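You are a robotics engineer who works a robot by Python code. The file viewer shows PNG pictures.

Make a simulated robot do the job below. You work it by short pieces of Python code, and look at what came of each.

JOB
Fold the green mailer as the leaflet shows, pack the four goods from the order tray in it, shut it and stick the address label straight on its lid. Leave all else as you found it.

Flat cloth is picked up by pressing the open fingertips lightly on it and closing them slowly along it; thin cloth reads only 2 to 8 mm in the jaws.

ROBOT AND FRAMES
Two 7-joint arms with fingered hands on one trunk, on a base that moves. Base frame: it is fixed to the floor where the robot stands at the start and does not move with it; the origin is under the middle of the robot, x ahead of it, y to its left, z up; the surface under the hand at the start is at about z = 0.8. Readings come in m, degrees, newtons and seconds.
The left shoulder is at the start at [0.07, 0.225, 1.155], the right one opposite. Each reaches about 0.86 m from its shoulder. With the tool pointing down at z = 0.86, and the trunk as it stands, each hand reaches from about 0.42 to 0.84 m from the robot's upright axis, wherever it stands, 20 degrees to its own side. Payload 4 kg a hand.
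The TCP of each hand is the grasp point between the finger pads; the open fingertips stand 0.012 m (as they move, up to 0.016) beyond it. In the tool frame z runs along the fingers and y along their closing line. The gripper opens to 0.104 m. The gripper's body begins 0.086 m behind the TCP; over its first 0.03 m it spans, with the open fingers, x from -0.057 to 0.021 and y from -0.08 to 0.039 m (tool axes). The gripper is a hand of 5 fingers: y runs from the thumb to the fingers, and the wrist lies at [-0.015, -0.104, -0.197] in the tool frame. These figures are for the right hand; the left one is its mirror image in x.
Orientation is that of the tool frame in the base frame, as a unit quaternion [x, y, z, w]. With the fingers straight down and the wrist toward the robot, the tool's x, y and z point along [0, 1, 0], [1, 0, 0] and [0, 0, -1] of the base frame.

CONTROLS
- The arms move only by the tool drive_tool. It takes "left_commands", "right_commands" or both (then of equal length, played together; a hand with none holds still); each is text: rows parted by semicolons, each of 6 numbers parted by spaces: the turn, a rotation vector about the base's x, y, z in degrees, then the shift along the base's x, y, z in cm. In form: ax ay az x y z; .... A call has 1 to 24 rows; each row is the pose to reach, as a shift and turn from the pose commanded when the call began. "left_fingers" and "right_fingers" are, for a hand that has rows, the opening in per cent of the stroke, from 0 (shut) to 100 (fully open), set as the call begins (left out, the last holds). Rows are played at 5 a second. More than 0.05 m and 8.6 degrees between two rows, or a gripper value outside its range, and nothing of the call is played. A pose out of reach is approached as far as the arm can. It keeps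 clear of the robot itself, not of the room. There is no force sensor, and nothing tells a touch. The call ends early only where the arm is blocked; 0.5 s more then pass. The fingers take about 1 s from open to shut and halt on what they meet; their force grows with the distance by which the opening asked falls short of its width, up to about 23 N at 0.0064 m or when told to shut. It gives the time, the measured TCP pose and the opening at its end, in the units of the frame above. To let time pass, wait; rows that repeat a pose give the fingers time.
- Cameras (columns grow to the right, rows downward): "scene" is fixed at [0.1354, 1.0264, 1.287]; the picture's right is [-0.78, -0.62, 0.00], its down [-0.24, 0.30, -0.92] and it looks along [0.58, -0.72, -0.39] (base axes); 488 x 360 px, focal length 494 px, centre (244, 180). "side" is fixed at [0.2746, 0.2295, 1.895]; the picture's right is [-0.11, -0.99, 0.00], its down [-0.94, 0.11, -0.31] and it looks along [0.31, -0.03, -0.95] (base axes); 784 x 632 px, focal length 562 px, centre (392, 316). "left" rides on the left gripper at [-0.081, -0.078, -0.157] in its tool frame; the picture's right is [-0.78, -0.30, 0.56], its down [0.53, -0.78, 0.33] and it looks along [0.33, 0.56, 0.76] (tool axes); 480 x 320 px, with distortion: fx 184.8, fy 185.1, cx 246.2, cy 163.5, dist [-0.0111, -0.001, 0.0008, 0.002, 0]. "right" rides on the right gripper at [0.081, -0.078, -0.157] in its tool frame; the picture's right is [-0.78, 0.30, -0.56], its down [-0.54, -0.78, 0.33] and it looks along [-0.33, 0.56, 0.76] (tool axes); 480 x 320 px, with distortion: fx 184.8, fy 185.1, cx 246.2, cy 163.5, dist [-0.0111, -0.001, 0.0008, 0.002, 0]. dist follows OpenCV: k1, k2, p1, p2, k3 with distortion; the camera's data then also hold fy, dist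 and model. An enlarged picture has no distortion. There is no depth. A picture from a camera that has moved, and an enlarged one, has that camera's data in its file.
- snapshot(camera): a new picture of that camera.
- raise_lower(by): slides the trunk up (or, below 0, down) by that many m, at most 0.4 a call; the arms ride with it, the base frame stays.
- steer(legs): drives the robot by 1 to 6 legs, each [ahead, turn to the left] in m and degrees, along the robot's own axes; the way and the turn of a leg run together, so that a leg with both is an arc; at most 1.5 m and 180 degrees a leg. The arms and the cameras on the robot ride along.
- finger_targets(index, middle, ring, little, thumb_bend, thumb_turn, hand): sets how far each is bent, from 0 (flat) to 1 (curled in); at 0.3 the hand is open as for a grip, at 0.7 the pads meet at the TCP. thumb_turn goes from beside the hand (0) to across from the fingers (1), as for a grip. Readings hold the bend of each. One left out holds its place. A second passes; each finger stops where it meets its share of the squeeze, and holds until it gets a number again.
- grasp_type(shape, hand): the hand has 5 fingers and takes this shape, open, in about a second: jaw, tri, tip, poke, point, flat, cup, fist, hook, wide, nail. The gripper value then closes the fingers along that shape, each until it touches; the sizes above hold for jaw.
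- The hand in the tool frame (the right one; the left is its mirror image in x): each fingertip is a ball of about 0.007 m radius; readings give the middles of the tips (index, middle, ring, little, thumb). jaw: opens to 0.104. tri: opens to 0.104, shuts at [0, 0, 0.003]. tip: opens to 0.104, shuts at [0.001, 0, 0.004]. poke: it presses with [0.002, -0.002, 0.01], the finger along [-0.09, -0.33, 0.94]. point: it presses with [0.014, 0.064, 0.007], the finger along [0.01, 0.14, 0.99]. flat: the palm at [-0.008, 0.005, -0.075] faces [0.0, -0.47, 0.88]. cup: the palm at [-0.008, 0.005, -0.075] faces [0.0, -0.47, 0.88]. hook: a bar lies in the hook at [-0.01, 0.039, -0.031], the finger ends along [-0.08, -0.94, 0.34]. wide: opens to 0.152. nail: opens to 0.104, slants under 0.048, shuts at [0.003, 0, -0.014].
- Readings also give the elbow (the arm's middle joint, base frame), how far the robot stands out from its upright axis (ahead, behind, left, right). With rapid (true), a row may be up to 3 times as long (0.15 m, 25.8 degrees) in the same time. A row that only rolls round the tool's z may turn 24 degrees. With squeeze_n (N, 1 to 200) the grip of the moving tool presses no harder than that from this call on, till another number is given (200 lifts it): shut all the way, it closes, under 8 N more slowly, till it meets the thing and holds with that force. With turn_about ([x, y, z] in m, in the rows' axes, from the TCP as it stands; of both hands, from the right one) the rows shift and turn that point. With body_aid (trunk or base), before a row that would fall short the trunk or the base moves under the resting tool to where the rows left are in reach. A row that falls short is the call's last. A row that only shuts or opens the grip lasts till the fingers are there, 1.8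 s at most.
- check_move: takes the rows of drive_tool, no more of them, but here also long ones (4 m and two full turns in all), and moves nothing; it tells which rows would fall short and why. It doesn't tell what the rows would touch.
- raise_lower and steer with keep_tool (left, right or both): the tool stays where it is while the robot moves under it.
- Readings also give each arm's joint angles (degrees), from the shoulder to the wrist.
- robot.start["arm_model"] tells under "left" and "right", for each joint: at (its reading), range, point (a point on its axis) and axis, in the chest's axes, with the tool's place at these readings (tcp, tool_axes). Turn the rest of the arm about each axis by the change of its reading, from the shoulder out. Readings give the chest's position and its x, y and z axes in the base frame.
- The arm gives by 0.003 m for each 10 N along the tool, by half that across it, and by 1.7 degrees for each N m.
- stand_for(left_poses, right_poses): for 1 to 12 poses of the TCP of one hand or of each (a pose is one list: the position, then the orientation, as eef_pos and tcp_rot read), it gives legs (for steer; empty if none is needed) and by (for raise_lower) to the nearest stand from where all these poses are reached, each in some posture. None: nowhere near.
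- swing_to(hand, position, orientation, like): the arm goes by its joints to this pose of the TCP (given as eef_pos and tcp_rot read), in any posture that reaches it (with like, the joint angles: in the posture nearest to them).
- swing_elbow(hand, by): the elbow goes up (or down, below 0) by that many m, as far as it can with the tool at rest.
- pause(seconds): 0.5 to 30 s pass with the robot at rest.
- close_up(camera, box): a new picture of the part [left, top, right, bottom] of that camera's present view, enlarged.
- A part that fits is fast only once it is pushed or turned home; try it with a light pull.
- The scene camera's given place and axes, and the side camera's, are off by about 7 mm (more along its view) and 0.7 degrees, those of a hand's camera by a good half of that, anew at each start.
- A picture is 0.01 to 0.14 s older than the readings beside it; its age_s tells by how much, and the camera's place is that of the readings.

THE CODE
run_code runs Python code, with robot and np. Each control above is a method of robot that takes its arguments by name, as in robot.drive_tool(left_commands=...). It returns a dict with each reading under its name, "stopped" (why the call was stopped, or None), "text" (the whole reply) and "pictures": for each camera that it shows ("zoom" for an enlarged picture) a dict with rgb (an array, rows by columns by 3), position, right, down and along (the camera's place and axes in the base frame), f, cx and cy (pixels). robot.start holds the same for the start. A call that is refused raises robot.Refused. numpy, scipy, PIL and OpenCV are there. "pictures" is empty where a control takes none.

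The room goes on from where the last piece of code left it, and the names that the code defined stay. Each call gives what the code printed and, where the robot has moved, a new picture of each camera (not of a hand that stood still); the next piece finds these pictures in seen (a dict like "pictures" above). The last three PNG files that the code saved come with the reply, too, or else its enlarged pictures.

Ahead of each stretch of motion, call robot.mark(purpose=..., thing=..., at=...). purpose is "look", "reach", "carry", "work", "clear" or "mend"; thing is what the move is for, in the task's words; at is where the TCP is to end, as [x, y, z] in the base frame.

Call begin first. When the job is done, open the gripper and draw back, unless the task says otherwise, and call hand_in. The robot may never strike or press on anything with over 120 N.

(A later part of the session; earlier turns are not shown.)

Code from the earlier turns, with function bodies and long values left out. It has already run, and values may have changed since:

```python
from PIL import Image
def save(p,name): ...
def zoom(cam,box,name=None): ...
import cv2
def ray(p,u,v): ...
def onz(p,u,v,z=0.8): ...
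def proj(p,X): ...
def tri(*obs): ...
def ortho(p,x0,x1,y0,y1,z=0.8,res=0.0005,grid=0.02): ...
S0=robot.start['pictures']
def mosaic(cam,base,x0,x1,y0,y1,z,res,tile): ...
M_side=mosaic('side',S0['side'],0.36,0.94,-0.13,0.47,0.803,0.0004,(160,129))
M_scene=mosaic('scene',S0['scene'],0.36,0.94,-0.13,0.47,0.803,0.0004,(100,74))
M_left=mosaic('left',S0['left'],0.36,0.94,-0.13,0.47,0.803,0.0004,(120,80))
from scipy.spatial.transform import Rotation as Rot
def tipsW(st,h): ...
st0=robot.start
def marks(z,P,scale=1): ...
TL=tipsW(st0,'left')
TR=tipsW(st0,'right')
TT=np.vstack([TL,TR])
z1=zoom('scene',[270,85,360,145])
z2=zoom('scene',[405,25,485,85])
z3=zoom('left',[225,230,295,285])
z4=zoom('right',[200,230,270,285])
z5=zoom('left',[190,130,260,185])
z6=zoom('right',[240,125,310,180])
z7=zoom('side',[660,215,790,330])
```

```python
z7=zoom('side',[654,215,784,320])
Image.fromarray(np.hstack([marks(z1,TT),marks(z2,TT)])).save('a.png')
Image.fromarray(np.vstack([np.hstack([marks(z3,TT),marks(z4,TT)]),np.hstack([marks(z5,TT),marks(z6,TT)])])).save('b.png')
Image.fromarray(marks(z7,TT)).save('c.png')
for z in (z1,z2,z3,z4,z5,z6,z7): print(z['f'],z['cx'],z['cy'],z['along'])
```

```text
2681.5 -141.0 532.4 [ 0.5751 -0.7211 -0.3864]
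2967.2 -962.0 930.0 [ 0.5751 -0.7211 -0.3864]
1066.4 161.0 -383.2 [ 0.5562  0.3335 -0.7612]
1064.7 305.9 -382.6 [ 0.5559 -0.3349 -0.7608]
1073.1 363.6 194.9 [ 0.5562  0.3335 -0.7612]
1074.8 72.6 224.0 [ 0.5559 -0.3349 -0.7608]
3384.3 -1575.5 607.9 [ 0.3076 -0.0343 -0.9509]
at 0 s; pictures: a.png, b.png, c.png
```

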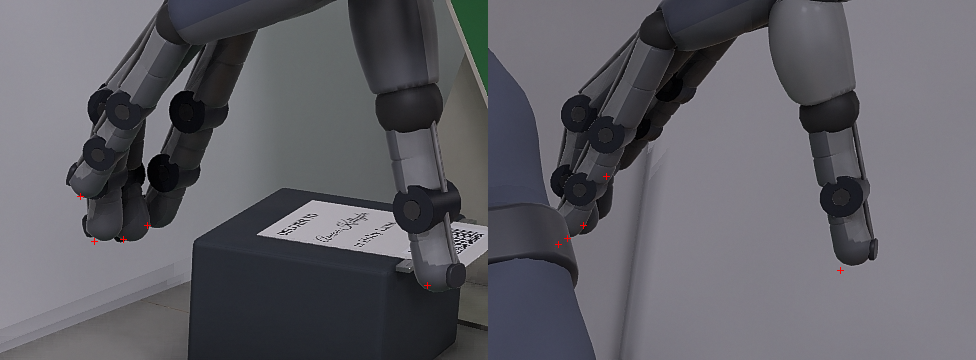

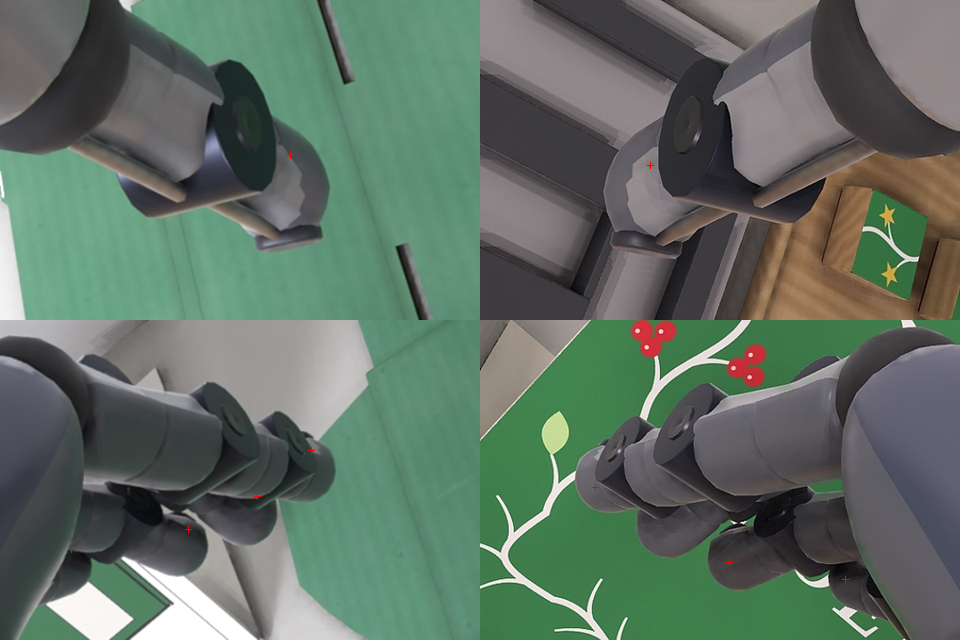

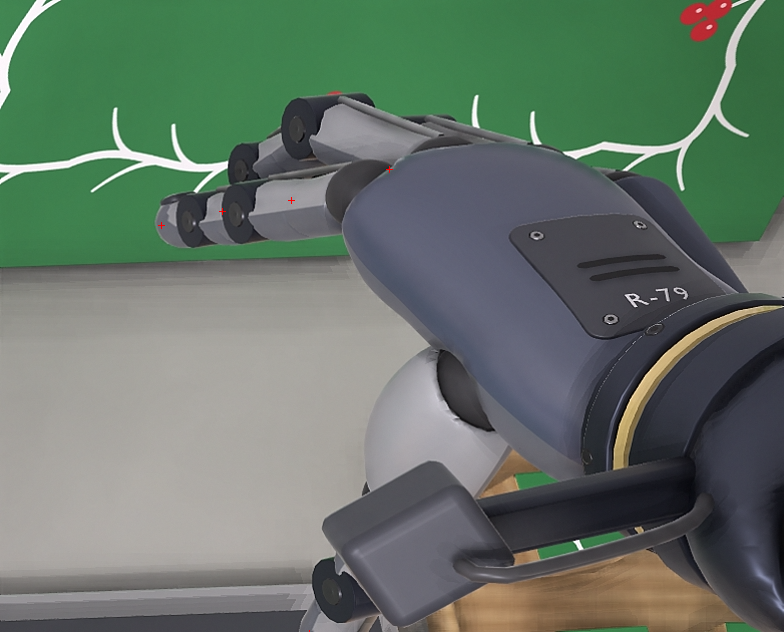

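```python
M_right=mosaic('right',S0['right'],0.36,0.94,-0.13,0.47,0.803,0.0004,(120,80))
Image.fromarray(M_right[:1300,900:]).save('a.png')
for nm,(u,v) in dict(stoolA=(690,510),stoolB=(770,600),stoolC=(784,480)).items(): print(nm,onz(S0['side'],u,v,0.0),onz(S0['side'],u,v,0.4))
for nm,(u,v) in dict(tabL=(34,457),tabM=(610,437),tabR=(784,432),backL=(300,172),backR=(600,163),leafBR=(307,266),leafBL=(105,303)).items(): print(nm,onz(S0['side'],u,v,0.8))
print(onz(S0['scene'],442,108,0.81),onz(S0['scene'],468,96,0.81),onz(S0['right'],350,300,0.83))
```

```text
stoolA [ 0.1363 -0.7104  0.    ] [ 0.1655 -0.512   0.4   ]
stoolB [-0.1434 -0.8815  0.    ] [-0.0552 -0.647   0.4   ]
stoolC [ 0.1921 -1.0379  0.    ] [ 0.2095 -0.7704  0.4   ]
tabL [0.425  0.8947 0.8   ]
tabM [ 0.3405 -0.1976  0.8   ]
tabR [ 0.3127 -0.5317  0.8   ]
backL [0.9878 0.3568 0.8   ]
backR [ 0.9363 -0.3145  0.8   ]
leafBR [0.7589 0.3559 0.8   ]
leafBL [0.7225 0.7754 0.8   ]
[ 0.6976 -0.8936  0.81  ] [ 0.6792 -1.1639  0.81  ] [ 0.5476 -0.8657  0.83  ]
at 0 s; pictures: a.png
```

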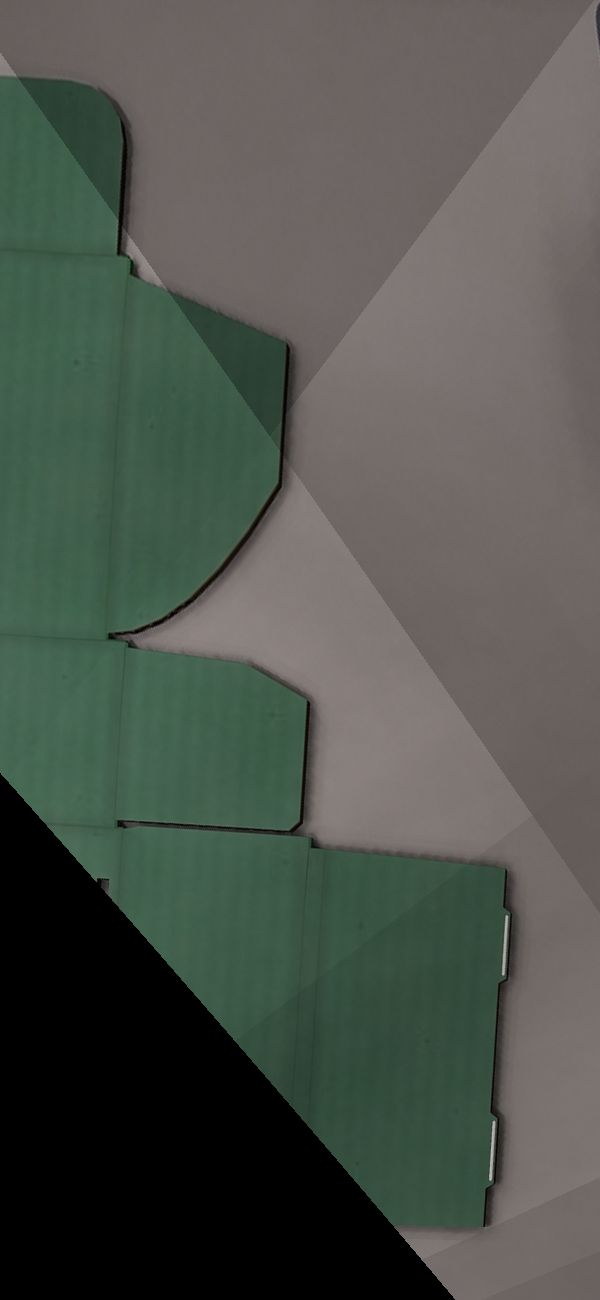

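```python
from scipy.optimize import least_squares
pts={
'side':dict(lidFL=(532,232),lidFR=(1070,271),wL1=(370,293),wR1=(1222,355),wR2=(1212,492),wL2=(360,430),eBL=(303,635),eBR=(1237,704),oLB=(281,769),oRB=(1240,839),iLB=(88,772),iLF=(62,1126),iRB=(1430,871),iRF=(1404,1223),sRBt=(1035,877),sRBb=(1029,956),sRFt=(1020,1080),sRFb=(1014,1158),oLF=(252,1157),oRF=(1211,1226),fwR=(1006,1391)),
'scene':dict(lidFL=(549,219),lidFR=(1101,253),wR1=(1260,335),wR2=(1250,473),wL2=(374,422),eBL=(315,631),eBR=(1275,690),oLB=(295,764),oRB=(1275,828),iLB=(97,768),iLF=(71,1124),iRB=(1475,858),sRBt=(1067,868),sRBb=(1061,948),sRFt=(1051,1073),sRFb=(1045,1153),oLF=(265,1154),sLBt=(495,831),sLBb=(490,910),sLFt=(480,1035),sLFb=(475,1114)),
'left':dict(lidFL=(508,236),lidFR=(1044,273),wR1=(1196,357),wR2=(1186,495),wL2=(336,433),eBL=(281,640),eBR=(1211,706),oLB=(261,773),oRB=(1212,842),iLF=(45,1127),sRBt=(1010,881),sRBb=(1004,959),sRFt=(995,1082),sRFb=(989,1160),sLBt=(455,841),sLBb=(450,919),sLFt=(441,1042),sLFb=(436,1120),oLF=(234,1159)),
'right':dict(lidFR=(1030,257),wR1=(1186,342),wR2=(1178,486),eBR=(1207,701),oRB=(1211,837),iRB=(1404,869),iRF=(1383,1226),sRBt=(1004,879))}
OBS=[] # (cam, pic, name or xyz, u, v, sigma px)
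def light(p): return {k:v for k,v in p.items() if k!='rgb'}
for c,d in pts.items():
    for n,(a,b) in d.items():
        u,v=proj(S0[c],[0.94-b*0.0004,0.47-a*0.0004,0.803])[0]
        OBS.append((c,light(S0[c]),n,u,v,0.3))
OBS+= [('scene',light(z1),TL[4],435.5,273.5,4),('scene',light(z1),TL[3],92,180,4),('scene',light(z1),TL[2],106,222,4),('scene',light(z2),TR[4],364,249,4),('side',light(z7),TR[0],179,224,5),
 ('left',light(z3),TL[4],285,187,8),('right',light(z4),TR[4],169,190,8),('left',light(z5),TL[0],303,142,8),('right',light(z6),TR[0],130,160,8),('left',light(z5),TL[1],243,192,8),('right',light(z6),TR[1],191,204,8)]
CAMS=['side','scene','left','right']
CAL={c:np.zeros(6) for c in CAMS}
def corr(p,e):
    A=np.stack([p['right'],p['down'],p['along']],1).astype(float)
    U,_,Vt=np.linalg.svd(A);A=U@Vt
    q=dict(p); q['position']=np.array(p['position'])+A@e[:3]
    B=A@Rot.from_rotvec(e[3:]).as_matrix()
    q['right'],q['down'],q['along']=B[:,0],B[:,1],B[:,2]; return q
names=sorted({o[2] for o in OBS if isinstance(o[2],str)})
def bundle(zprior=(0.803,0.01)):
    x0=np.concatenate([np.zeros(24),[0.803]]+[onz(*[(o[1],o[3],o[4]) for o in OBS if isinstance(o[2],str) and o[2]==n][0],0.803)[:2] for n in names])
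    def f(x):
        r=[]
        for i,c in enumerate(CAMS):
            s=1 if i<2 else 0.6
            r+=list(x[6*i:6*i+6]/(np.array([.005,.005,.008,.008,.008,.008])*s))
        r.append((x[24]-zprior[0])/zprior[1])
        for c,p,n,u,v,s in OBS:
            i=CAMS.index(c)
            X=np.r_[x[25+2*names.index(n):27+2*names.index(n)],x[24]] if isinstance(n,str) else n
            r+=list((proj(corr(p,x[6*i:6*i+6]),X)[0]-[u,v])/s)
        return np.array(r)
    s=least_squares(f,x0,x_scale=0.01)
    C=np.linalg.inv(s.jac.T@s.jac)
    return s,np.sqrt(np.diag(C))
s,sd=bundle()
for i,c in enumerate(CAMS): CAL[c]=s.x[6*i:6*i+6]; print(c,s.x[6*i:6*i+3]*1000,np.degrees(s.x[6*i+3:6*i+6]))
print('z',s.x[24],sd[24],'rms',np.sqrt(np.mean(s.fun**2)),sd[25:29]); print(s.fun[-22:])
PW={n:s.x[25+2*i:27+2*i] for i,n in enumerate(names)}
O=(PW['oLB']+PW['oLF']+PW['oRB']+PW['oRF'])/4
d=(PW['oLB']+PW['oLF']-PW['oRB']-PW['oRF']); yaw=np.arctan2(-d[0],d[1]); print(O,np.degrees(yaw))
Rz2=np.array([[np.cos(yaw),-np.sin(yaw)],[np.sin(yaw),np.cos(yaw)]])
for n in names: print(n,((PW[n]-O)@Rz2*1000).round(1),end='; ')
```

```text
side [-0.2354  1.9647 -0.7904] [ 0.0618 -0.2945 -0.145 ]
scene [ 0.5167 -0.6905 -2.5784] [-0.3541 -0.3087  0.2187]
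left [ 1.1864 -5.2146 -1.5217] [-0.3242  0.0725  0.0458]
right [-1.1879 -1.1885  6.6367] [-0.5288 -0.0029  0.0296]
z 0.8026363318602835 0.0010240772093357436 rms 0.4269564559789465 [0.001  0.0012 0.0008 0.0008]
[ 0.6999 -1.2564 -0.1877  0.3155 -0.1682  0.8489  0.4536 -0.3788  0.8832  0.2802 -0.6896 -1.232   0.5655 -0.6799  0.132   0.897  -0.9648  0.1832  0.9236
  0.3404 -0.3196 -0.4967]
[0.541  0.1776] -3.972762134274971
eBL [131.7 187.4]; eBR [ 131.5 -187.4]; fwR [-149.5 -115.4]; iLB [ 71.2 269.5]; iLF [-70.7 269.3]; iRB [  70.2 -269.1]; iRF [ -70.7 -269.3]; lidFL [299.8 107.8]; lidFR [ 299.7 -108. ]; oLB [ 77.9 192. ]; oLF [-77.9 192.4]; oRB [  77.7 -192.2]; oRF [ -77.7 -192.3]; sLBb [ 24.7 111.7]; sLBt [ 56.2 111.9]; sLFb [-56.4 111.8]; sLFt [-24.9 111.9]; sRBb [  24.6 -111.9]; sRBt [  56.2 -112. ]; sRFb [ -56.6 -111.7]; sRFt [ -25.  -111.8]; wL1 [270.7 170.8]; wL2 [215.7 170.7]; wR1 [ 270.5 -171.1]; wR2 [ 215.2 -171.1];
at 0 s; pictures: none, as the robot has not moved
```

```python
def Rx(a): return Rot.from_euler('x',a,degrees=True).as_matrix()
def Ry(a): return Rot.from_euler('y',a,degrees=True).as_matrix()
def Rz(a): return Rot.from_euler('z',a,degrees=True).as_matrix()
R0=np.array([[0,1,0],[1,0,0],[0,0,-1.]])
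BOX=dict(O=np.array([0.541,0.1776,0.800]),yaw=-3.97)
def W(p): return BOX['O']+np.array(p,float)@Rz(BOX['yaw']).T      # box -> world
def Bx(p): return (np.array(p,float)-BOX['O'])@Rz(BOX['yaw'])     # world -> box
def WR(R): return Rz(BOX['yaw'])@R
def cal(p,cam): return corr(p,CAL[cam])
def cz(cam,box,name=None): return cal(zoom(cam,[int(round(b)) for b in box],name),cam)
# mailer: name -> parent, hinge point (mm), axis, outline (mm)
PAN={'floor':(None,None,None,[(-78,-117.5),(78,-117.5),(78,117.5),(-78,117.5)]),
 'F':('floor',(-78,0),(0,1,0),[(-78,-115.4),(-78,115.4),(-149.5,115.4),(-149.5,-115.4)]),
 'B':('floor',(78,0),(0,-1,0),[(78,-115.4),(78,115.4),(149.5,115.4),(149.5,-115.4)]),
 'lid':('B',(149.5,0),(0,-1,0),[(149.5,-107.8),(149.5,107.8),(299.7,107.8),(299.7,-107.8)]),
 'tuck':('lid',(299,0),(0,-1,0),[(299,-102.5),(299,102.5),(350,102.5),(362,97),(366,85),(366,-85),(362,-97),(350,-102.5)])}
for s_,c in ((1,'L'),(-1,'R')):
    ax=(s_,0,0)
    def m(L): return [(x,s_*y) for x,y in L]
    PAN['o'+c]=('floor',(0,s_*117.5),ax,m([(-77.8,117.5),(77.8,117.5),(77.8,191.5),(-77.8,191.5)]))
    PAN['s'+c]=('o'+c,(0,s_*191.5),ax,m([(-74,191.5),(74,191.5),(74,197.5),(-74,197.5)]))
    PAN['i'+c]=('s'+c,(0,s_*197.5),ax,m([(-74,197.5),(74,197.5),(70.7,269.3),(-70.7,269.3)]))
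    PAN['eF'+c]=('F',(0,s_*114.7),ax,m([(-80,114.7),(-80,184),(-83,187.4),(-131.6,187.4),(-144,164),(-148,114.7)]))
    PAN['eB'+c]=('B',(0,s_*114.7),ax,m([(80,114.7),(80,184),(83,187.4),(131.6,187.4),(144,164),(148,114.7)]))
    PAN['w'+c]=('lid',(0,s_*107.3),ax,m([(152,107.3),(154,119),(163,133),(187,154),(215.4,171),(270.6,171),(292,107.3)]))
HZ=[0.0015]
def panT(n,ang):
    par,h,ax,_=PAN[n]
    if par is None: return np.eye(3),np.zeros(3)
    Rp,tp=panT(par,ang); R=Rot.from_rotvec(np.radians(ang.get(n,0))*np.array(ax,float)).as_matrix(); h=np.array([h[0]/1e3,h[1]/1e3,HZ[0]])
    return Rp@R,Rp@(h-R@h)+tp
def panP(n,ang,xy,z=3.0):
    R,t=panT(n,ang); xy=np.atleast_2d(np.array(xy,float)); P=np.c_[xy,np.full(len(xy),z)]/1e3
    return P@R.T+t
def overlay(p,ang,extra=None,z=3.0,only=None):
    im=np.ascontiguousarray(np.asarray(p['rgb']).astype(np.uint8)).copy()
    for n in (only or PAN):
        P=W(panP(n,ang,PAN[n][3],z))
        if np.min((P-p['position'])@p['along'])<0.02: continue
        q=proj(p,P)
        if np.abs(q).max()<2e4: cv2.polylines(im,[np.round((q-0.5)*16).astype(np.int32)],True,(255,255,0),1,cv2.LINE_AA,4)
    if extra is not None:
        for q in proj(p,extra):
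            if np.all(np.abs(q)<1e4): cv2.drawMarker(im,(int(round(q[0])),int(round(q[1]))),(255,0,0),cv2.MARKER_CROSS,7,1)
    return im
AM=robot.start['arm_model']
def fk(h,q):
    m=AM[h];R=np.eye(3);t=np.zeros(3);P=[];A=[]
    for i in range(7):
        p=np.array(m['point'][i]);a=np.array(m['axis'][i]);a=a/np.linalg.norm(a)
        P.append(R@p+t);A.append(R@a)
        Ri=Rot.from_rotvec(a*np.radians(q[i]-m['at'][i])).as_matrix()
        t=R@(p-Ri@p)+t;R=R@Ri
    return R@np.array(m['tcp'])+t,R@np.array(m['tool_axes']).T,np.array(P),np.array(A)
def ik(h,pos,R,q0,stand=(0,0,0,1.155),it=60):
    C=np.array([stand[0],stand[1],stand[3]]);Rc=Rz(stand[2]);pos=Rc.T@(pos-C);R=Rc.T@R
    lo,hi=np.array(AM[h]['range']).T;q=np.array(q0,float)
    for k in range(it):
        p,Rq,P,A=fk(h,q);e=np.r_[pos-p,0.2*Rot.from_matrix(R@Rq.T).as_rotvec()]
        if np.linalg.norm(e)<2e-4 and k>8: break
        J=np.vstack([np.cross(A,p-P).T,0.2*A.T])
        Ji=J.T@np.linalg.inv(J@J.T+1e-4*np.eye(6))
        u=(q-(lo+hi)/2)/((hi-lo)/2); g=-0.1*u**5 if k<it-10 else 0*u
        dq=np.degrees(Ji@e+(np.eye(7)-Ji@J)@g); dq*=min(1,15/max(1e-9,np.abs(dq).max()))
        q=np.clip(q+dq,lo,hi)
    return q,np.linalg.norm(e),P[3]@Rc.T+C,np.min(np.minimum(q-lo,hi-q))
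qL=AM['left']['at'];qR=AM['right']['at']
def ikpath(h,poses,q,stand):
    out=[]
    for pos,R in poses:
        q,e,el,mg=ik(h,pos,R,q,stand);out.append((q.round(0),round(e,4),el.round(2),round(mg)))
    return out
for stand in [(0,0,0,1.155),(0,0,0,1.3),(0.05,0.006,14,1.155),(0.05,0.006,14,1.3)]:
    print(stand)
    for h,q,L in (('left',qL,[((0,0.03,0.01),0),((0,0.1,0.01),-45),((0,0.21,0.01),-90),((0,0.1,0.08),-90),((-0.09,0.04,0.01),0)]),('right',qR,[((-0.09,-0.04,0.01),0),((0.25,-0.11,0.01),0),((0.32,0,0.01),15),((0.0,-0.11,0.2),20),((0,-0.21,0.01),90),((0,-0.1,0.08),90)])):
        for l,o in zip(L,ikpath(h,[(W(p),WR(Rz(y)@R0)) for p,y in L],q,stand)): print('  ',h,l,*o)
```

```text
(0, 0, 0, 1.155)
   left ((0, 0.03, 0.01), 0) [ 19.  24. -19. 110.  18. -84.  21.] 0.0 [0.19 0.35 0.87] 31
   left ((0, 0.1, 0.01), -45) [ 26.  41. -18.  94.  66. -74. -33.] 0.0 [0.2  0.44 0.94] 41
   left ((0, 0.21, 0.01), -90) [ 49.  42. -30.  53.  86. -99. -97.] 0.0 [0.27 0.44 1.  ] 16
   left ((0, 0.1, 0.08), -90) [ 50.  42. -34.  76.  91. -96. -73.] 0.0 [0.27 0.44 1.01] 19
   left ((-0.09, 0.04, 0.01), 0) [ 12.  46. -29. 128.  24. -79.  42.] 0.0001 [0.14 0.46 0.93] 16
   right ((-0.09, -0.04, 0.01), 0) [  66.   -6.  -94.   91. -150.   96.  -80.] 0.0002 [ 0.37 -0.17  1.02] 14
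   right ((0.25, -0.11, 0.01), 0) [  75.  -20. -101.    5. -112.   43. -136.] 0.0403 [ 0.38 -0.13  1.08] 3
   right ((0.32, 0, 0.01), 15) [  71.  -21. -113.    5.  -91.   32. -151.] 0.1623 [ 0.37 -0.12  1.06] 2
   right ((0.0, -0.11, 0.2), 20) [  20.  -23. -120.    2. -100.   77. -172.] 0.7257 [ 0.17 -0.08  0.88] 0
   right ((0, -0.21, 0.01), 90) [ -66.  -23. -126.    2. -106.   68. -172.] 1.2586 [-0.21 -0.08  1.04] 0
   right ((0, -0.1, 0.08), 90) [ -66.  -23. -101.    2.  -81.  115. -172.] 1.1549 [-0.2  -0.08  1.04] 0
(0, 0, 0, 1.3)
   left ((0, 0.03, 0.01), 0) [ 11.  20. -21.  92.  11. -60.  19.] 0.0 [0.15 0.33 1.  ] 43
   left ((0, 0.1, 0.01), -45) [ 24.  39. -32.  75.  71. -53. -46.] 0.0 [0.19 0.42 1.07] 62
   left ((0, 0.21, 0.01), -90) [  57.   26.  -38.    7.   83.  -85. -127.] 0.0015 [0.33 0.36 1.15] 5
   left ((0, 0.1, 0.08), -90) [ 41.  36. -35.  62.  85. -86. -88.] 0.0 [0.26 0.41 1.1 ] 29
   left ((-0.09, 0.04, 0.01), 0) [ -4.  28. -19. 109.  10. -60.  25.] 0.0001 [0.07 0.37 1.  ] 35
   right ((-0.09, -0.04, 0.01), 0) [  54.   -8. -105.   73. -160.   79.  -76.] 0.0002 [ 0.33 -0.16  1.11] 4
   right ((0.25, -0.11, 0.01), 0) [  64.  -12. -124.   17. -113.   32. -111.] 0.1054 [ 0.33 -0.11  1.14] 11
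   right ((0.32, 0, 0.01), 15) [  57.  -19. -129.    2.  -88.   20. -144.] 0.2209 [ 0.34 -0.12  1.14] 0
   right ((0.0, -0.11, 0.2), 20) [ -66.  -23. -147.    2. -112.   64. -172.] 1.2534 [-0.2  -0.09  1.17] 0
   right ((0, -0.21, 0.01), 90) [ -66.  -23. -147.    2. -124.   68. -172.] 1.2026 [-0.21 -0.09  1.19] 0
   right ((0, -0.1, 0.08), 90) [  51.  -16.  -24.   17.   -2.  109. -149.] 0.6819 [ 0.34 -0.11  1.15] 6
(0.05, 0.006, 14, 1.155)
   left ((0, 0.03, 0.01), 0) [ 24.  15. -33. 109.  15. -85.  20.] 0.0 [0.19 0.35 0.87] 30
   left ((0, 0.1, 0.01), -45) [ 35.  30. -32.  93.  63. -76. -32.] 0.0 [0.2  0.44 0.93] 39
   left ((0, 0.21, 0.01), -90) [ 56.  30. -41.  53.  86. -98. -95.] 0.0 [0.27 0.45 1.  ] 17
   left ((0, 0.1, 0.08), -90) [ 57.  29. -45.  75.  90. -96. -71.] 0.0 [0.28 0.45 1.01] 19
   left ((-0.09, 0.04, 0.01), 0) [ 23.  36. -45. 127.  21. -83.  39.] 0.0 [0.14 0.45 0.91] 17
   right ((-0.09, -0.04, 0.01), 0) [  67.    8.  -98.  110. -147.  107.  -62.] 0.0002 [ 0.47 -0.15  1.03] 8
   right ((0.25, -0.11, 0.01), 0) [  78.   17.  -96.   59. -132.   61. -105.] 0.0 [ 0.5  -0.2   1.09] 32
   right ((0.32, 0, 0.01), 15) [  75.  -12. -100.    2. -101.   40. -152.] 0.0522 [ 0.47 -0.07  1.07] 0
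   right ((0.0, -0.11, 0.2), 20) [ 107.  -23. -109.    2. -110.   82. -172.] 0.3388 [0.41 0.01 1.25] 0
   right ((0, -0.21, 0.01), 90) [  95.  -23. -103.    2. -103.   84. -172.] 0.4232 [0.42 0.02 1.19] 0
   right ((0, -0.1, 0.08), 90) [ 101.  -23.  -95.    2.  -96.   88. -172.] 0.3516 [0.42 0.02 1.22] 0
(0.05, 0.006, 14, 1.3)
   left ((0, 0.03, 0.01), 0) [ 15.  13. -34.  91.   9. -61.  18.] 0.0 [0.15 0.33 0.99] 36
   left ((0, 0.1, 0.01), -45) [ 32.  29. -44.  75.  67. -55. -45.] 0.0 [0.19 0.43 1.06] 52
   left ((0, 0.21, 0.01), -90) [  60.   13.  -47.    7.   84.  -85. -125.] 0.0007 [0.33 0.37 1.15] 5
   left ((0, 0.1, 0.08), -90) [ 47.  24. -47.  61.  84. -85. -87.] 0.0 [0.26 0.42 1.1 ] 30
   left ((-0.09, 0.04, 0.01), 0) [  3.  24. -34. 108.   7. -61.  23.] 0.0 [0.06 0.37 0.99] 36
   right ((-0.09, -0.04, 0.01), 0) [  55.    6. -107.   92. -161.   91.  -61.] 0.0002 [ 0.43 -0.14  1.1 ] 3
   right ((0.25, -0.11, 0.01), 0) [  65.    3. -102.   28. -131.   41. -108.] 0.0 [ 0.46 -0.12  1.16] 26
   right ((0.32, 0, 0.01), 15) [  63.   -8. -124.    6.  -92.   22. -137.] 0.0917 [ 0.45 -0.08  1.16] 4
   right ((0.0, -0.11, 0.2), 20) [ -50.  -23. -138.    2. -109.   61. -172.] 1.1115 [-0.07 -0.11  1.1 ] 0
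   right ((0, -0.21, 0.01), 90) [ -49.  -23.  -88.    2.  -57.  115. -172.] 1.0463 [-0.08 -0.11  1.11] 0
   right ((0, -0.1, 0.08), 90) [  64.    2.  -51.   17.  -27.  109. -172.] 0.5303 [ 0.46 -0.08  1.19] 0
at 0 s; pictures: none, as the robot has not moved
```

```python
from scipy.spatial.transform import Slerp
ST=robot.start
CMD={'left':[np.array([0.5913,0.2159,1.011]),R0.copy()],'right':[np.array([0.5415,-0.282,1.0665]),R0.copy()]}
LOG=[]
def meas(h,st=None):
    st=st or ST; return np.array(st[h+'_eef_pos']),Rot.from_quat(st[h+'_tcp_rot']).as_matrix()
def sync(h): CMD[h]=list(meas(h))
def upd(r):
    global ST
    ST=r; LOG.append({k:v for k,v in r.items() if k not in('pictures','text')})
    if r.get('stopped'): print('STOPPED',r['stopped'])
    return r
def ang(Ra,Rb): return np.degrees(Rot.from_matrix(Rb@Ra.T).magnitude())
def seg(a,b,n):
    sl=Slerp([0,1],Rot.from_matrix([a[1],b[1]]))
    return [(a[0]+(b[0]-a[0])*t,sl(t).as_matrix()) for t in np.arange(1,n+1)/n]
def path(h,wps,step=0.035,rot=7.0,start=None):
    # wps: (pos,R) or (pos,R,step)
    cur=start or CMD[h]; out=[]
    for w in wps:
        p=np.array(w[0],float);R=cur[1] if w[1] is None else w[1]; s=w[2] if len(w)>2 else step
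        n=max(1,int(np.ceil(max(np.linalg.norm(p-cur[0])/s,ang(cur[1],R)/rot)-1e-6)))
        out+=seg(cur,(p,R),n); cur=(p,R)
    return out
def smooth(h,wps,n=None,step=0.035,rot=6.5,start=None):
    # rounded path through control points (Bezier), eased at both ends
    cur=start or CMD[h]; P=np.array([cur[0]]+[w[0] for w in wps],float); Rl=[cur[1]]
    for w in wps: Rl.append(Rl[-1] if w[1] is None else w[1])
    V=np.array([Rot.from_matrix(R@cur[1].T).as_rotvec() for R in Rl]); from math import comb
    t=np.linspace(0,1,200);k=len(P)-1;B=np.stack([comb(k,i)*t**i*(1-t)**(k-i) for i in range(k+1)],1)
    p=B@P;v=B@V;c=np.r_[0,np.cumsum(np.maximum(np.linalg.norm(np.diff(p,axis=0),axis=1)/step,np.degrees(np.linalg.norm(np.diff(v,axis=0),axis=1))/rot)+1e-9)]
    n=n or max(2,int(np.ceil(c[-1]*1.05))+1)
    u=np.arange(1,n+1)/n; u=u-0.25*np.sin(2*np.pi*u)/(2*np.pi)*1.0
    tt=np.interp(u*c[-1],c,t);B=np.stack([comb(k,i)*tt**i*(1-tt)**(k-i) for i in range(k+1)],1)
    return [(a,Rot.from_rotvec(b).as_matrix()@cur[1]) for a,b in zip(B@P,B@V)]
def rows(h,L):
    p0,Rc=CMD[h]
    return '; '.join(' '.join('%.3f'%x for x in np.r_[np.degrees(Rot.from_matrix(R@Rc.T).as_rotvec()),(p-p0)*100]) for p,R in L)
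def report(hs=('left','right')):
    for h in hs:
        p,R=meas(h); print(h,'tcp(box)',(Bx(p)*1000).round(1),'err mm',((p-CMD[h][0])*1000).round(1),'deg',np.degrees(Rot.from_matrix(R@CMD[h][1].T).as_rotvec()).round(1),'w',ST[h+'_width'],'q',np.round(ST[h+'_joint angles']).astype(int),'el',np.round(ST[h+'_elbow'],2))
    print('t',ST['clock'],'chest z',ST['chest position'][2])
def tips(h): return (Bx(tipsW(ST,h))*1000).round(1)
def go(L=None,R=None,lf=None,rf=None,**kw):
    T={h:list(x) for h,x in (('left',L),('right',R)) if x is not None}
    n=max(len(x) for x in T.values())
    for h in T: T[h]+= [T[h][-1]]*(n-len(T[h]))
    for i in range(0,n,24):
        a={h+'_commands':rows(h,T[h][i:i+24]) for h in T}
        if i==0:
            if lf is not None: a['left_fingers']=lf
            if rf is not None: a['right_fingers']=rf
        r=upd(robot.drive_tool(**a,**kw))
        if r.get('stopped'):
            print(r['text'][:500])
            for h in T: sync(h)
            return False
        for h in T: CMD[h]=[x.copy() for x in T[h][i:i+24][-1]]
    return True
def chk(L=None,R=None):
    a={h+'_commands':rows(h,x) for h,x in (('left',L),('right',R)) if x is not None}
    print(robot.check_move(**a)['text'])
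def stand_now():
    x,y,hd=ST['robot x, y, heading'];c=ST['chest position'];return (c[0],c[1],hd,c[2])
def ik(h,pos,R,q0,stand,w=0.002):
    C=np.array([stand[0],stand[1],stand[3]]);Rc=Rz(stand[2]);pos=Rc.T@(pos-C);R=Rc.T@R
    lo,hi=np.array(AM[h]['range']).T;q0=np.clip(np.array(q0,float),lo+.1,hi-.1)
    def f(q):
        p,Rq,P,A=fk(h,q);u=(q-(lo+hi)/2)/((hi-lo)/2)
        return np.r_[pos-p,0.2*Rot.from_matrix(R@Rq.T).as_rotvec(),w*u**3,w*(q-q0)/300]
    s=least_squares(f,q0,bounds=(lo,hi),x_scale=30,max_nfev=60);q=s.x
    return q,np.linalg.norm(s.fun[:6]),fk(h,q)[2][3]@Rc.T+C,np.min(np.minimum(q-lo,hi-q))
def ori(yaw=0,pitch=0,roll=0):
    # yaw about z; pitch>0 tips the fingers ahead (wrist lower); roll>0 tips them to the hand's left
    return WR(Rz(yaw)@Ry(-pitch)@Rx(roll)@R0)
sh=np.array([-0.045,-0.08,0])
for z in (1.155,1.22,1.28):
    stand=(0,0,0,z);print(stand)
    for h,q,L in (('left',qL,[((-0.05,0.01,0.013),-15,0),((0,0.21,0.02),-80,15),((0,0.1,0.08),-90,0)]),('right',qR,[((0.255,-0.14,0.01),15,10),((0.1,-0.14,0.2),25,0),((-0.07,-0.14,0.17),25,0),((-0.10,-0.06,0.02),20,15),((0,-0.21,0.02),80,15),((0,-0.1,0.08),90,0)])):
        for l,o in zip(L,ikpath(h,[(W(p+sh),ori(y,pt)) for p,y,pt in L],q,stand)): print('  ',h,l,*o)
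chk(L=[(W((-0.05,0.01,0.013)),ori(-15)),(W(np.array((-0.05,0.01,0.013))+sh),ori(-15))])
chk(R=[(W(p+sh),ori(y,pt)) for p,y,pt in [((0.255,-0.14,0.01),15,10),((0.1,-0.14,0.2),25,0),((-0.07,-0.14,0.17),25,0)]])
```

```text
(0, 0, 0, 1.155)
   left ((-0.05, 0.01, 0.013), -15, 0) [ 32.  42. -55. 128.  25. -79.  47.] 0.0 [0.21 0.44 0.95] 16
   left ((0, 0.21, 0.02), -80, 15) [ 32.  53. -29.  78. 109. -81. -81.] 0.0 [0.19 0.48 0.99] 34
   left ((0, 0.1, 0.08), -90, 0) [ 59.  52. -60.  95. 103. -76. -59.] 0.0 [0.26 0.47 1.05] 39
   right ((0.255, -0.14, 0.01), 15, 10) [  78.   16. -102.   60. -135.   38. -119.] 0.0 [ 0.39 -0.29  1.09] 29
   right ((0.1, -0.14, 0.2), 25, 0) [ 101.   31.  -97.  101. -110.   63. -124.] 0.0 [ 0.36 -0.38  1.21] 43
   right ((-0.07, -0.14, 0.17), 25, 0) [ 104.   33. -101.  134. -121.   75.  -93.] 0.0 [ 0.35 -0.39  1.22] 10
   right ((-0.1, -0.06, 0.02), 20, 15) [  89.    3. -127.  126. -161.   89.  -54.] 0.0 [ 0.4  -0.23  1.14] 3
   right ((0, -0.21, 0.02), 80, 15) [ 106.   40. -146.  105. -149.  -16. -131.] 0.0 [ 0.33 -0.43  1.21] 1
   right ((0, -0.1, 0.08), 90, 0) [ 119.   12. -147.  100. -164.  -17.  -95.] 0.0091 [ 0.36 -0.28  1.3 ] 0
(0, 0, 0, 1.22)
   left ((-0.05, 0.01, 0.013), -15, 0) [ 20.  38. -50. 120.  16. -71.  41.] 0.0 [0.17 0.42 0.97] 24
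   left ((0, 0.21, 0.02), -80, 15) [ 28.  47. -27.  69. 105. -80. -89.] 0.0 [0.2  0.46 1.02] 35
   left ((0, 0.1, 0.08), -90, 0) [ 50.  49. -57.  91.  98. -73. -65.] 0.0 [0.25 0.46 1.08] 42
   right ((0.255, -0.14, 0.01), 15, 10) [  72.   11. -103.   50. -139.   32. -117.] 0.0 [ 0.38 -0.27  1.11] 25
   right ((0.1, -0.14, 0.2), 25, 0) [  94.   31. -100.  101. -119.   60. -121.] 0.0 [ 0.36 -0.38  1.24] 43
   right ((-0.07, -0.14, 0.17), 25, 0) [  92.   33. -104.  133. -135.   76.  -92.] 0.0 [ 0.36 -0.39  1.22] 11
   right ((-0.1, -0.06, 0.02), 20, 15) [  88.   -5. -139.  118. -164.   84.  -42.] 0.0001 [ 0.4  -0.18  1.19] 0
   right ((0, -0.21, 0.02), 80, 15) [  93.   39. -141.   97. -150.  -16. -137.] 0.0 [ 0.33 -0.42  1.22] 6
   right ((0, -0.1, 0.08), 90, 0) [ 110.   11. -147.   96. -164.  -14. -100.] 0.0054 [ 0.38 -0.28  1.31] 0
(0, 0, 0, 1.28)
   left ((-0.05, 0.01, 0.013), -15, 0) [ 11.  33. -45. 112.  11. -63.  34.] 0.0 [0.14 0.39 1.  ] 32
   left ((0, 0.21, 0.02), -80, 15) [ 28.  40. -25.  59. 100. -81. -98.] 0.0 [0.2  0.43 1.06] 34
   left ((0, 0.1, 0.08), -90, 0) [ 43.  45. -55.  85.  94. -71. -70.] 0.0 [0.25 0.45 1.11] 44
   right ((0.255, -0.14, 0.01), 15, 10) [  65.    5. -105.   35. -139.   23. -119.] 0.0 [ 0.37 -0.23  1.14] 25
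   right ((0.1, -0.14, 0.2), 25, 0) [  88.   30. -101.   99. -127.   56. -118.] 0.0 [ 0.36 -0.37  1.26] 37
   right ((-0.07, -0.14, 0.17), 25, 0) [  80.   33. -105.  130. -147.   75.  -93.] 0.0 [ 0.35 -0.39  1.23] 14
   right ((-0.1, -0.06, 0.02), 20, 15) [  83.  -12. -147.  108. -164.   80.  -35.] 0.0055 [ 0.39 -0.15  1.22] 0
   right ((0, -0.21, 0.02), 80, 15) [  81.   37. -136.   89. -150.  -18. -141.] 0.0 [ 0.34 -0.41  1.23] 11
   right ((0, -0.1, 0.08), 90, 0) [ 100.    9. -147.   90. -164.  -12. -104.] 0.0017 [ 0.39 -0.27  1.32] 0
every row is in reach
left fingertips at the last pose, as now bent (base frame): [[0.494, 0.09, 0.81], [0.501, 0.106, 0.809], [0.507, 0.122, 0.813], [0.509, 0.137, 0.832], [0.385, 0.134, 0.811]]
every row is in reach
right fingertips at the last pose, as now bent (base frame): [[0.463, -0.008, 0.967], [0.47, -0.023, 0.966], [0.476, -0.039, 0.97], [0.479, -0.054, 0.989], [0.356, -0.055, 0.968]]
at 0 s; pictures: scene, side
```

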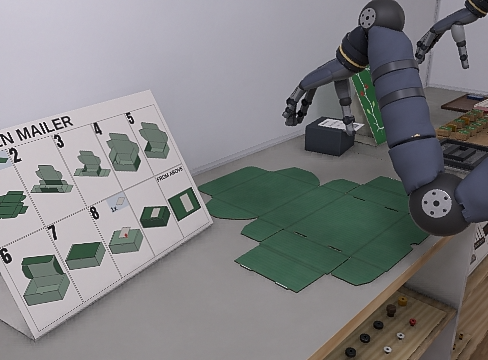

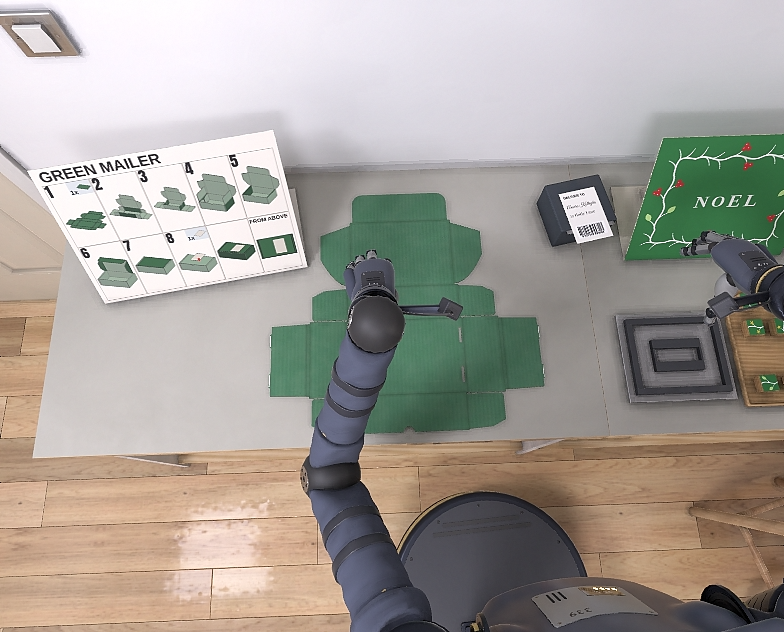

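```python
pL=W((-0.045,0.005,0.019)); RL=ori(-12)
robot.mark(purpose='reach',thing='green mailer',at=list(pL-[0,0,0.007]))
L=smooth('left',[(pL+[0,0,0.07],RL),(pL,RL)])
go(L=L,lf=60); report(['left']); print(tips('left'),ST['left_bend'])
L=path('left',[(pL-[0,0,0.006],RL,0.003)])
go(L=L); report(['left']); print(tips('left'),ST['left_bend'])
```

```text
left tcp(box) [-44.7   4.2  18.5] err mm [ 0.2 -0.8 -0.5] deg [ 0.1  0.1 -0. ] w 0.0639 q [ 14  24 -17 119  23 -86  12] el [0.16 0.36 0.87]
t 2.1 chest z 1.1548
[[ -8.8 -10.3  13.6]
 [ -4.3   7.3  14.8]
 [ -1.   22.7  18.7]
 [  5.7  35.8  29.8]
 [-82.6  12.9  15.7]] [0.46, 0.46, 0.46, 0.44, 0.45, 0.99]
left tcp(box) [-42.9   4.5  15.4] err mm [ 2.  -0.6  2.4] deg [-0.  -0.3  0.1] w 0.064 q [ 13  24 -16 119  23 -85  12] el [0.16 0.36 0.86]
t 2.9 chest z 1.1548
[[ -6.4  -9.   11.6]
 [ -2.5   7.7  11.9]
 [  0.7  23.2  15.8]
 [  7.3  36.3  27. ]
 [-80.8  13.1  12.3]] [0.46, 0.46, 0.46, 0.44, 0.45, 0.99]
at 3 s; pictures: scene, left, side
```

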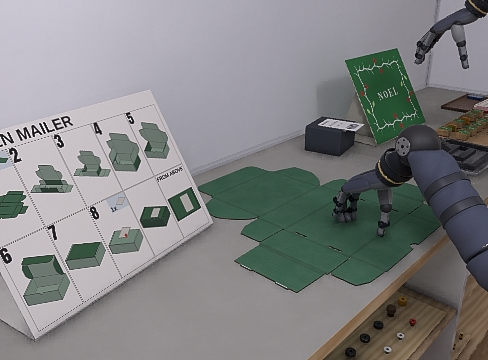

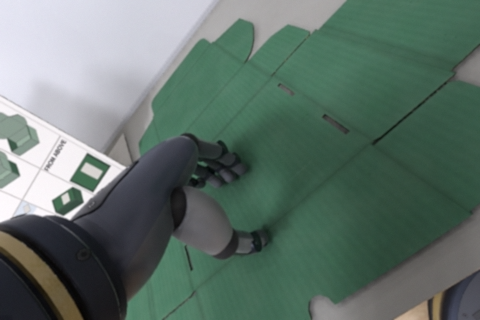

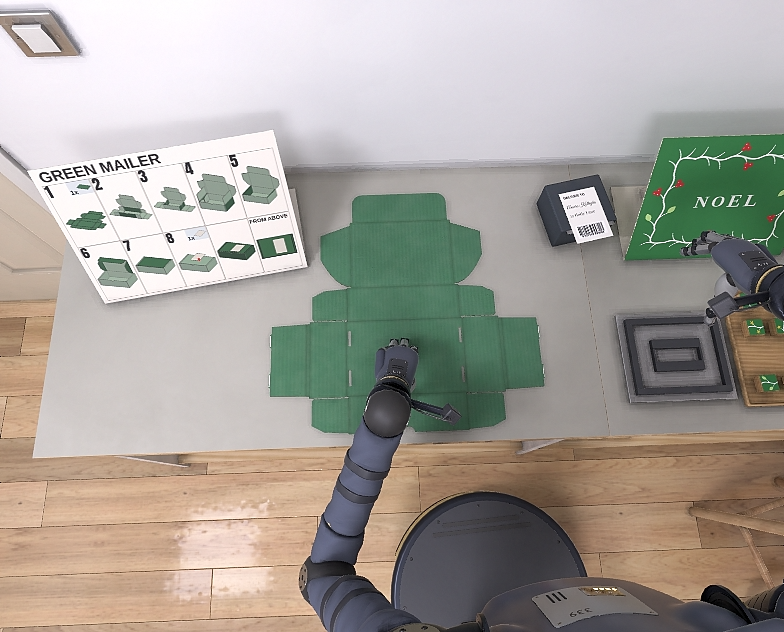

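```python
p0=CMD['left'][0].copy(); dW=Rz(BOX['yaw'])@sh
pR=W(np.array([0.29,-0.15,0.07])+sh)
robot.mark(purpose='work',thing='green mailer',at=list(p0+dW))
upd(robot.grasp_type(shape='nail',hand='right')); print(ST['right_fingertips'],ST['right_bend'])
Rr=smooth('right',[(pR+[-0.08,-0.05,0.12],ori(15,5)),(pR,ori(15,5))],step=0.03)
L=smooth('left',[(p0+dW*0.1+[0,0,0.002],None),(p0+dW+[0,0,0.001],None)],n=len(Rr))
go(L=L,R=Rr,rf=25); report(); print(tips('left')); print(ST['right_fingertips'],ST['right_bend'])
z1=zoom('right',[170,120,330,260]); z2=zoom('scene',[270,110,360,180])
Image.fromarray(np.hstack([z1['rgb'],z2['rgb'][:320]])).save('a.png')
```

```text
[[0.0005, 0.0575, 0.0035], [-0.0089, -0.0029, -0.0428], [-0.0248, -0.0082, -0.0504], [-0.036, -0.0088, -0.0553], [0.0, -0.0591, 0.0025]] [0.31, 0.9, 0.92, 0.92, 0.3, 0.97]
left tcp(box) [-89.9 -76.6  15. ] err mm [-0.  -1.6  1. ] deg [0.1 0.1 0. ] w 0.0636 q [ 10  18 -27 127  10 -91  20] el [0.14 0.31 0.84]
right tcp(box) [ 243.9 -231.7   67.9] err mm [-1.2 -1.6 -2.1] deg [-0.1  0.2 -0.1] w 0.0263 q [  72   10  -68   47 -135   53 -151] el [ 0.38 -0.26  1.06]
t 7.3 chest z 1.1557
[[ -54.3  -90.3   10.8]
 [ -50.3  -74.1   12. ]
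 [ -46.2  -58.1   15.2]
 [ -39.5  -45.    26.3]
 [-129.   -68.8   11.9]]
[[0.002, 0.0196, -0.0134], [-0.0093, -0.0037, -0.0472], [-0.0253, -0.007, -0.055], [-0.0357, -0.0078, -0.0614], [0.0024, -0.0204, -0.0149]] [0.71, 0.93, 0.95, 0.96, 0.5, 1.0]
at 7 s; pictures: scene, right, left, side, a.png
```

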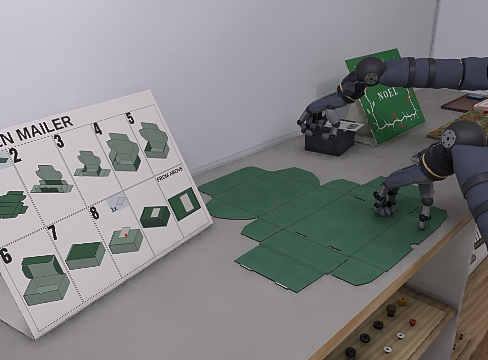

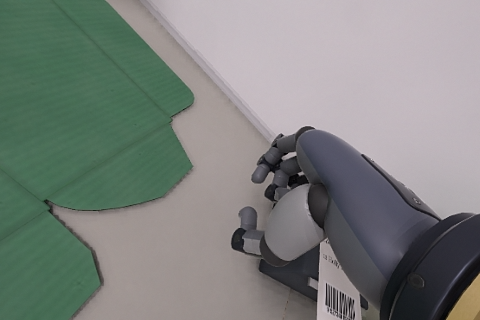

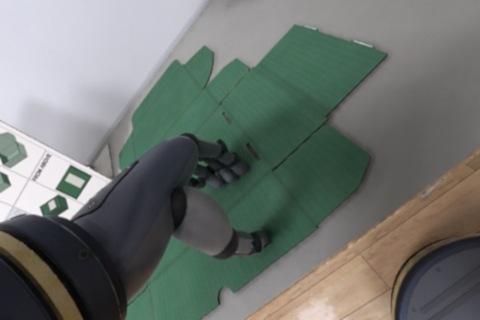

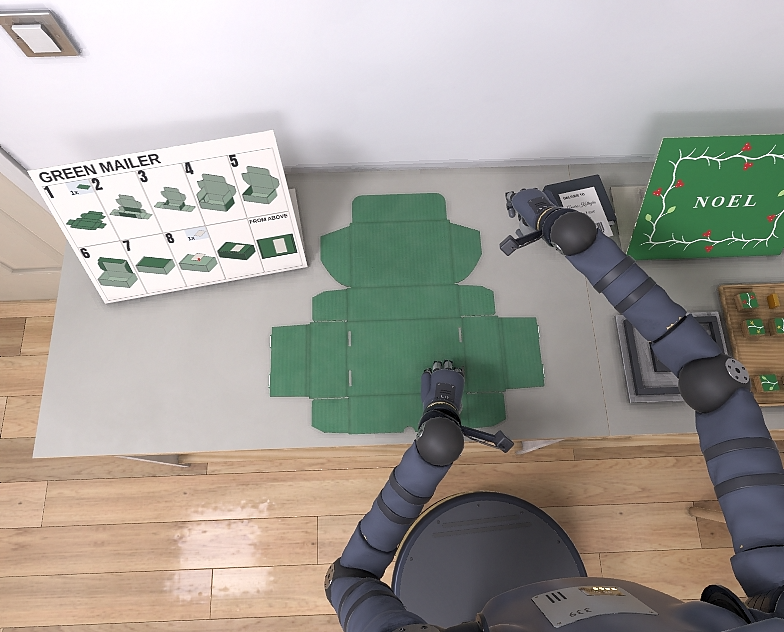

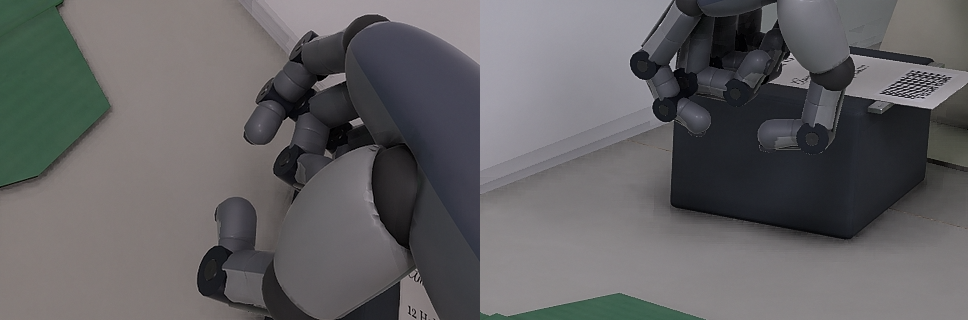

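```python
z2=cz('scene',[293,108,353,152]); z1=cz('right',[225,150,285,190]); z3=cz('right',[220,200,280,240])
T=tipsW(ST,'right')
a=cv2.resize(marks(z2,T)[20:260,20:400],None,fx=2.6,fy=2.6,interpolation=cv2.INTER_CUBIC)
a=np.clip((a/255.)**0.6*255,0,255).astype(np.uint8)
Image.fromarray(a).save('a.png')
b=np.hstack([marks(z1,T),marks(z3,T)]); Image.fromarray(np.clip((b/255.)**0.6*255,0,255).astype(np.uint8)).save('b.png')
z=cz('side',[250,180,570,440]); Image.fromarray(overlay(z,{})).save('c.png')
print(z2['f'],np.linalg.norm(T[0]-z2['position']))
```

```text
4022.2 1.3356959464983544
at 7 s; pictures: a.png, b.png, c.png
```

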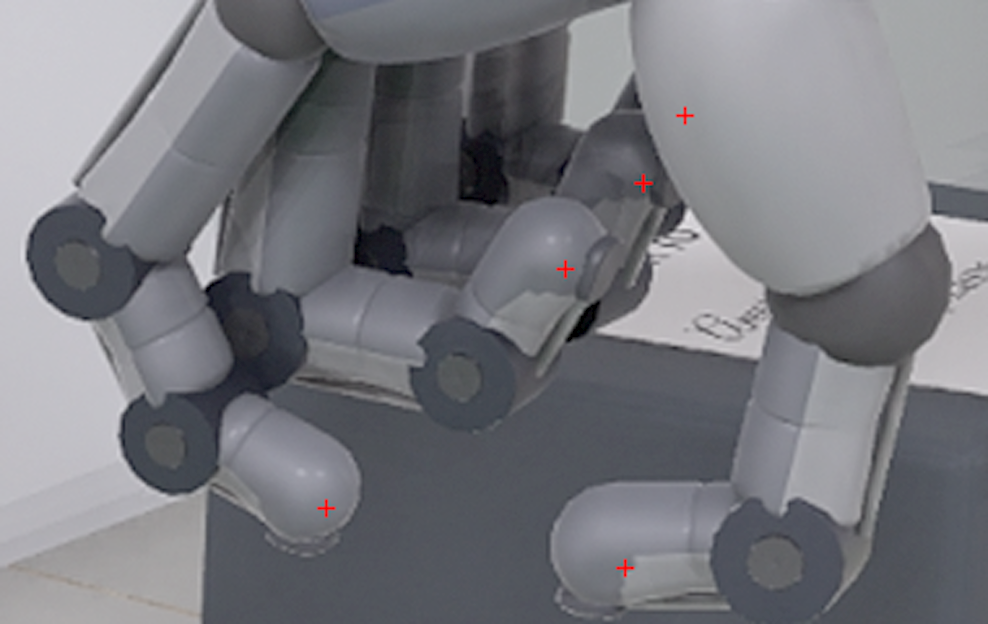

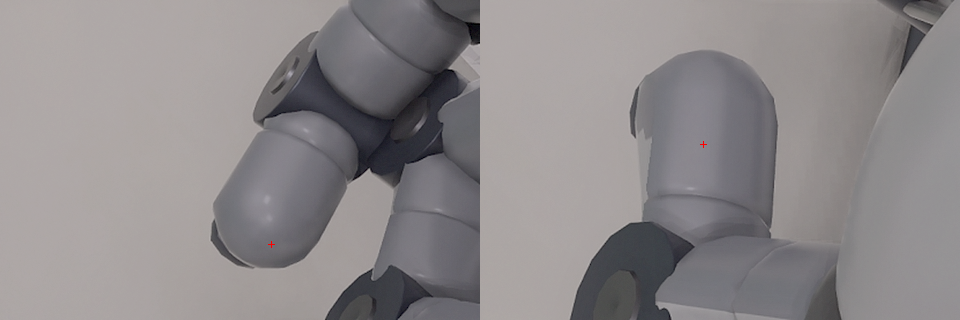

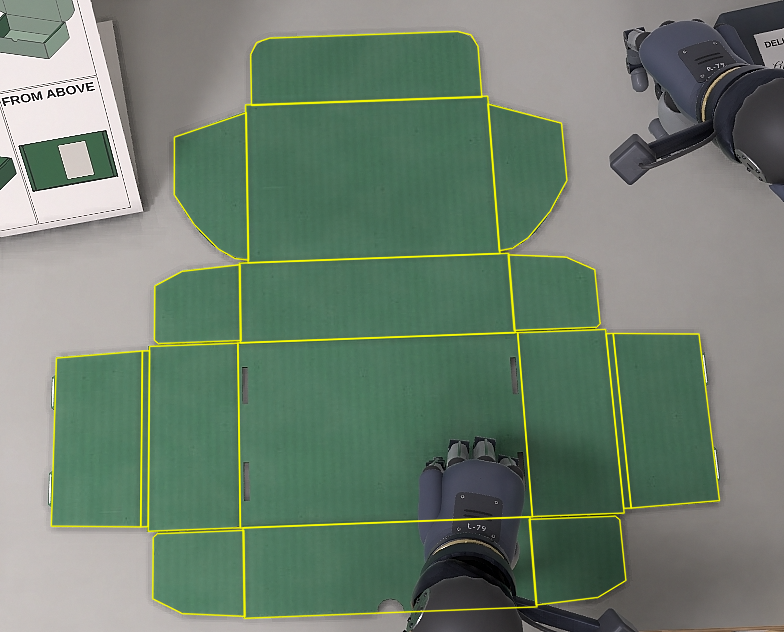

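```python
def trim(h,g=0.4):
    p,R=meas(h); CMD[h][0]=CMD[h][0]+g*(p-CMD[h][0])
    CMD[h][1]=Rot.from_rotvec(g*Rot.from_matrix(R@CMD[h][1].T).as_rotvec()).as_matrix()@CMD[h][1]
trim('right',0.5)
robot.mark(purpose='reach',thing='green mailer',at=list(W((-0.045,0.01,0.013))))
go(L=path('left',[(CMD['left'][0]+[0,0,0.015],None)]))
trim('left',0.3)
r=upd(robot.steer(legs=[[0.045,13]])); print(ST['robot x, y, heading'],ST['chest position'],ST['chest axes'])
sync('left');sync('right');report()
z=cal(r['pictures']['right'],'right'); z2=cal(r['pictures']['left'],'left')
Image.fromarray(np.hstack([overlay(cz('right',[0,40,330,260]),{}),overlay(cz('left',[170,20,480,227]),{})])).save('a.png')
```

```text
[0.0427, 0.0066, 13.1] [0.0473, 0.0052, 1.1561] [[0.9734, 0.2292, -0.0006], [-0.2292, 0.9734, -0.0005], [0.0005, 0.0007, 1.0]]
left tcp(box) [-88.4  28.8  27.6] err mm [0. 0. 0.] deg [0. 0. 0.] w 0.061 q [ 12  17 -27 128  11 -94  20] el [0.12 0.34 0.85]
right tcp(box) [274.  -45.4  69.6] err mm [0. 0. 0.] deg [0. 0. 0.] w 0.0263 q [  72   10  -68   47 -134   53 -152] el [ 0.48 -0.17  1.06]
t 9.6 chest z 1.1561
Traceback (most recent call last):
  File "code19", line 11, in <module>
    z=cal(r['pictures']['right'],'right'); z2=cal(r['pictures']['left'],'left')
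          ~~~~~~~~~~~~~^^^^^^^^^
KeyError: 'right'
at 10 s; pictures: scene, right, left, side
```

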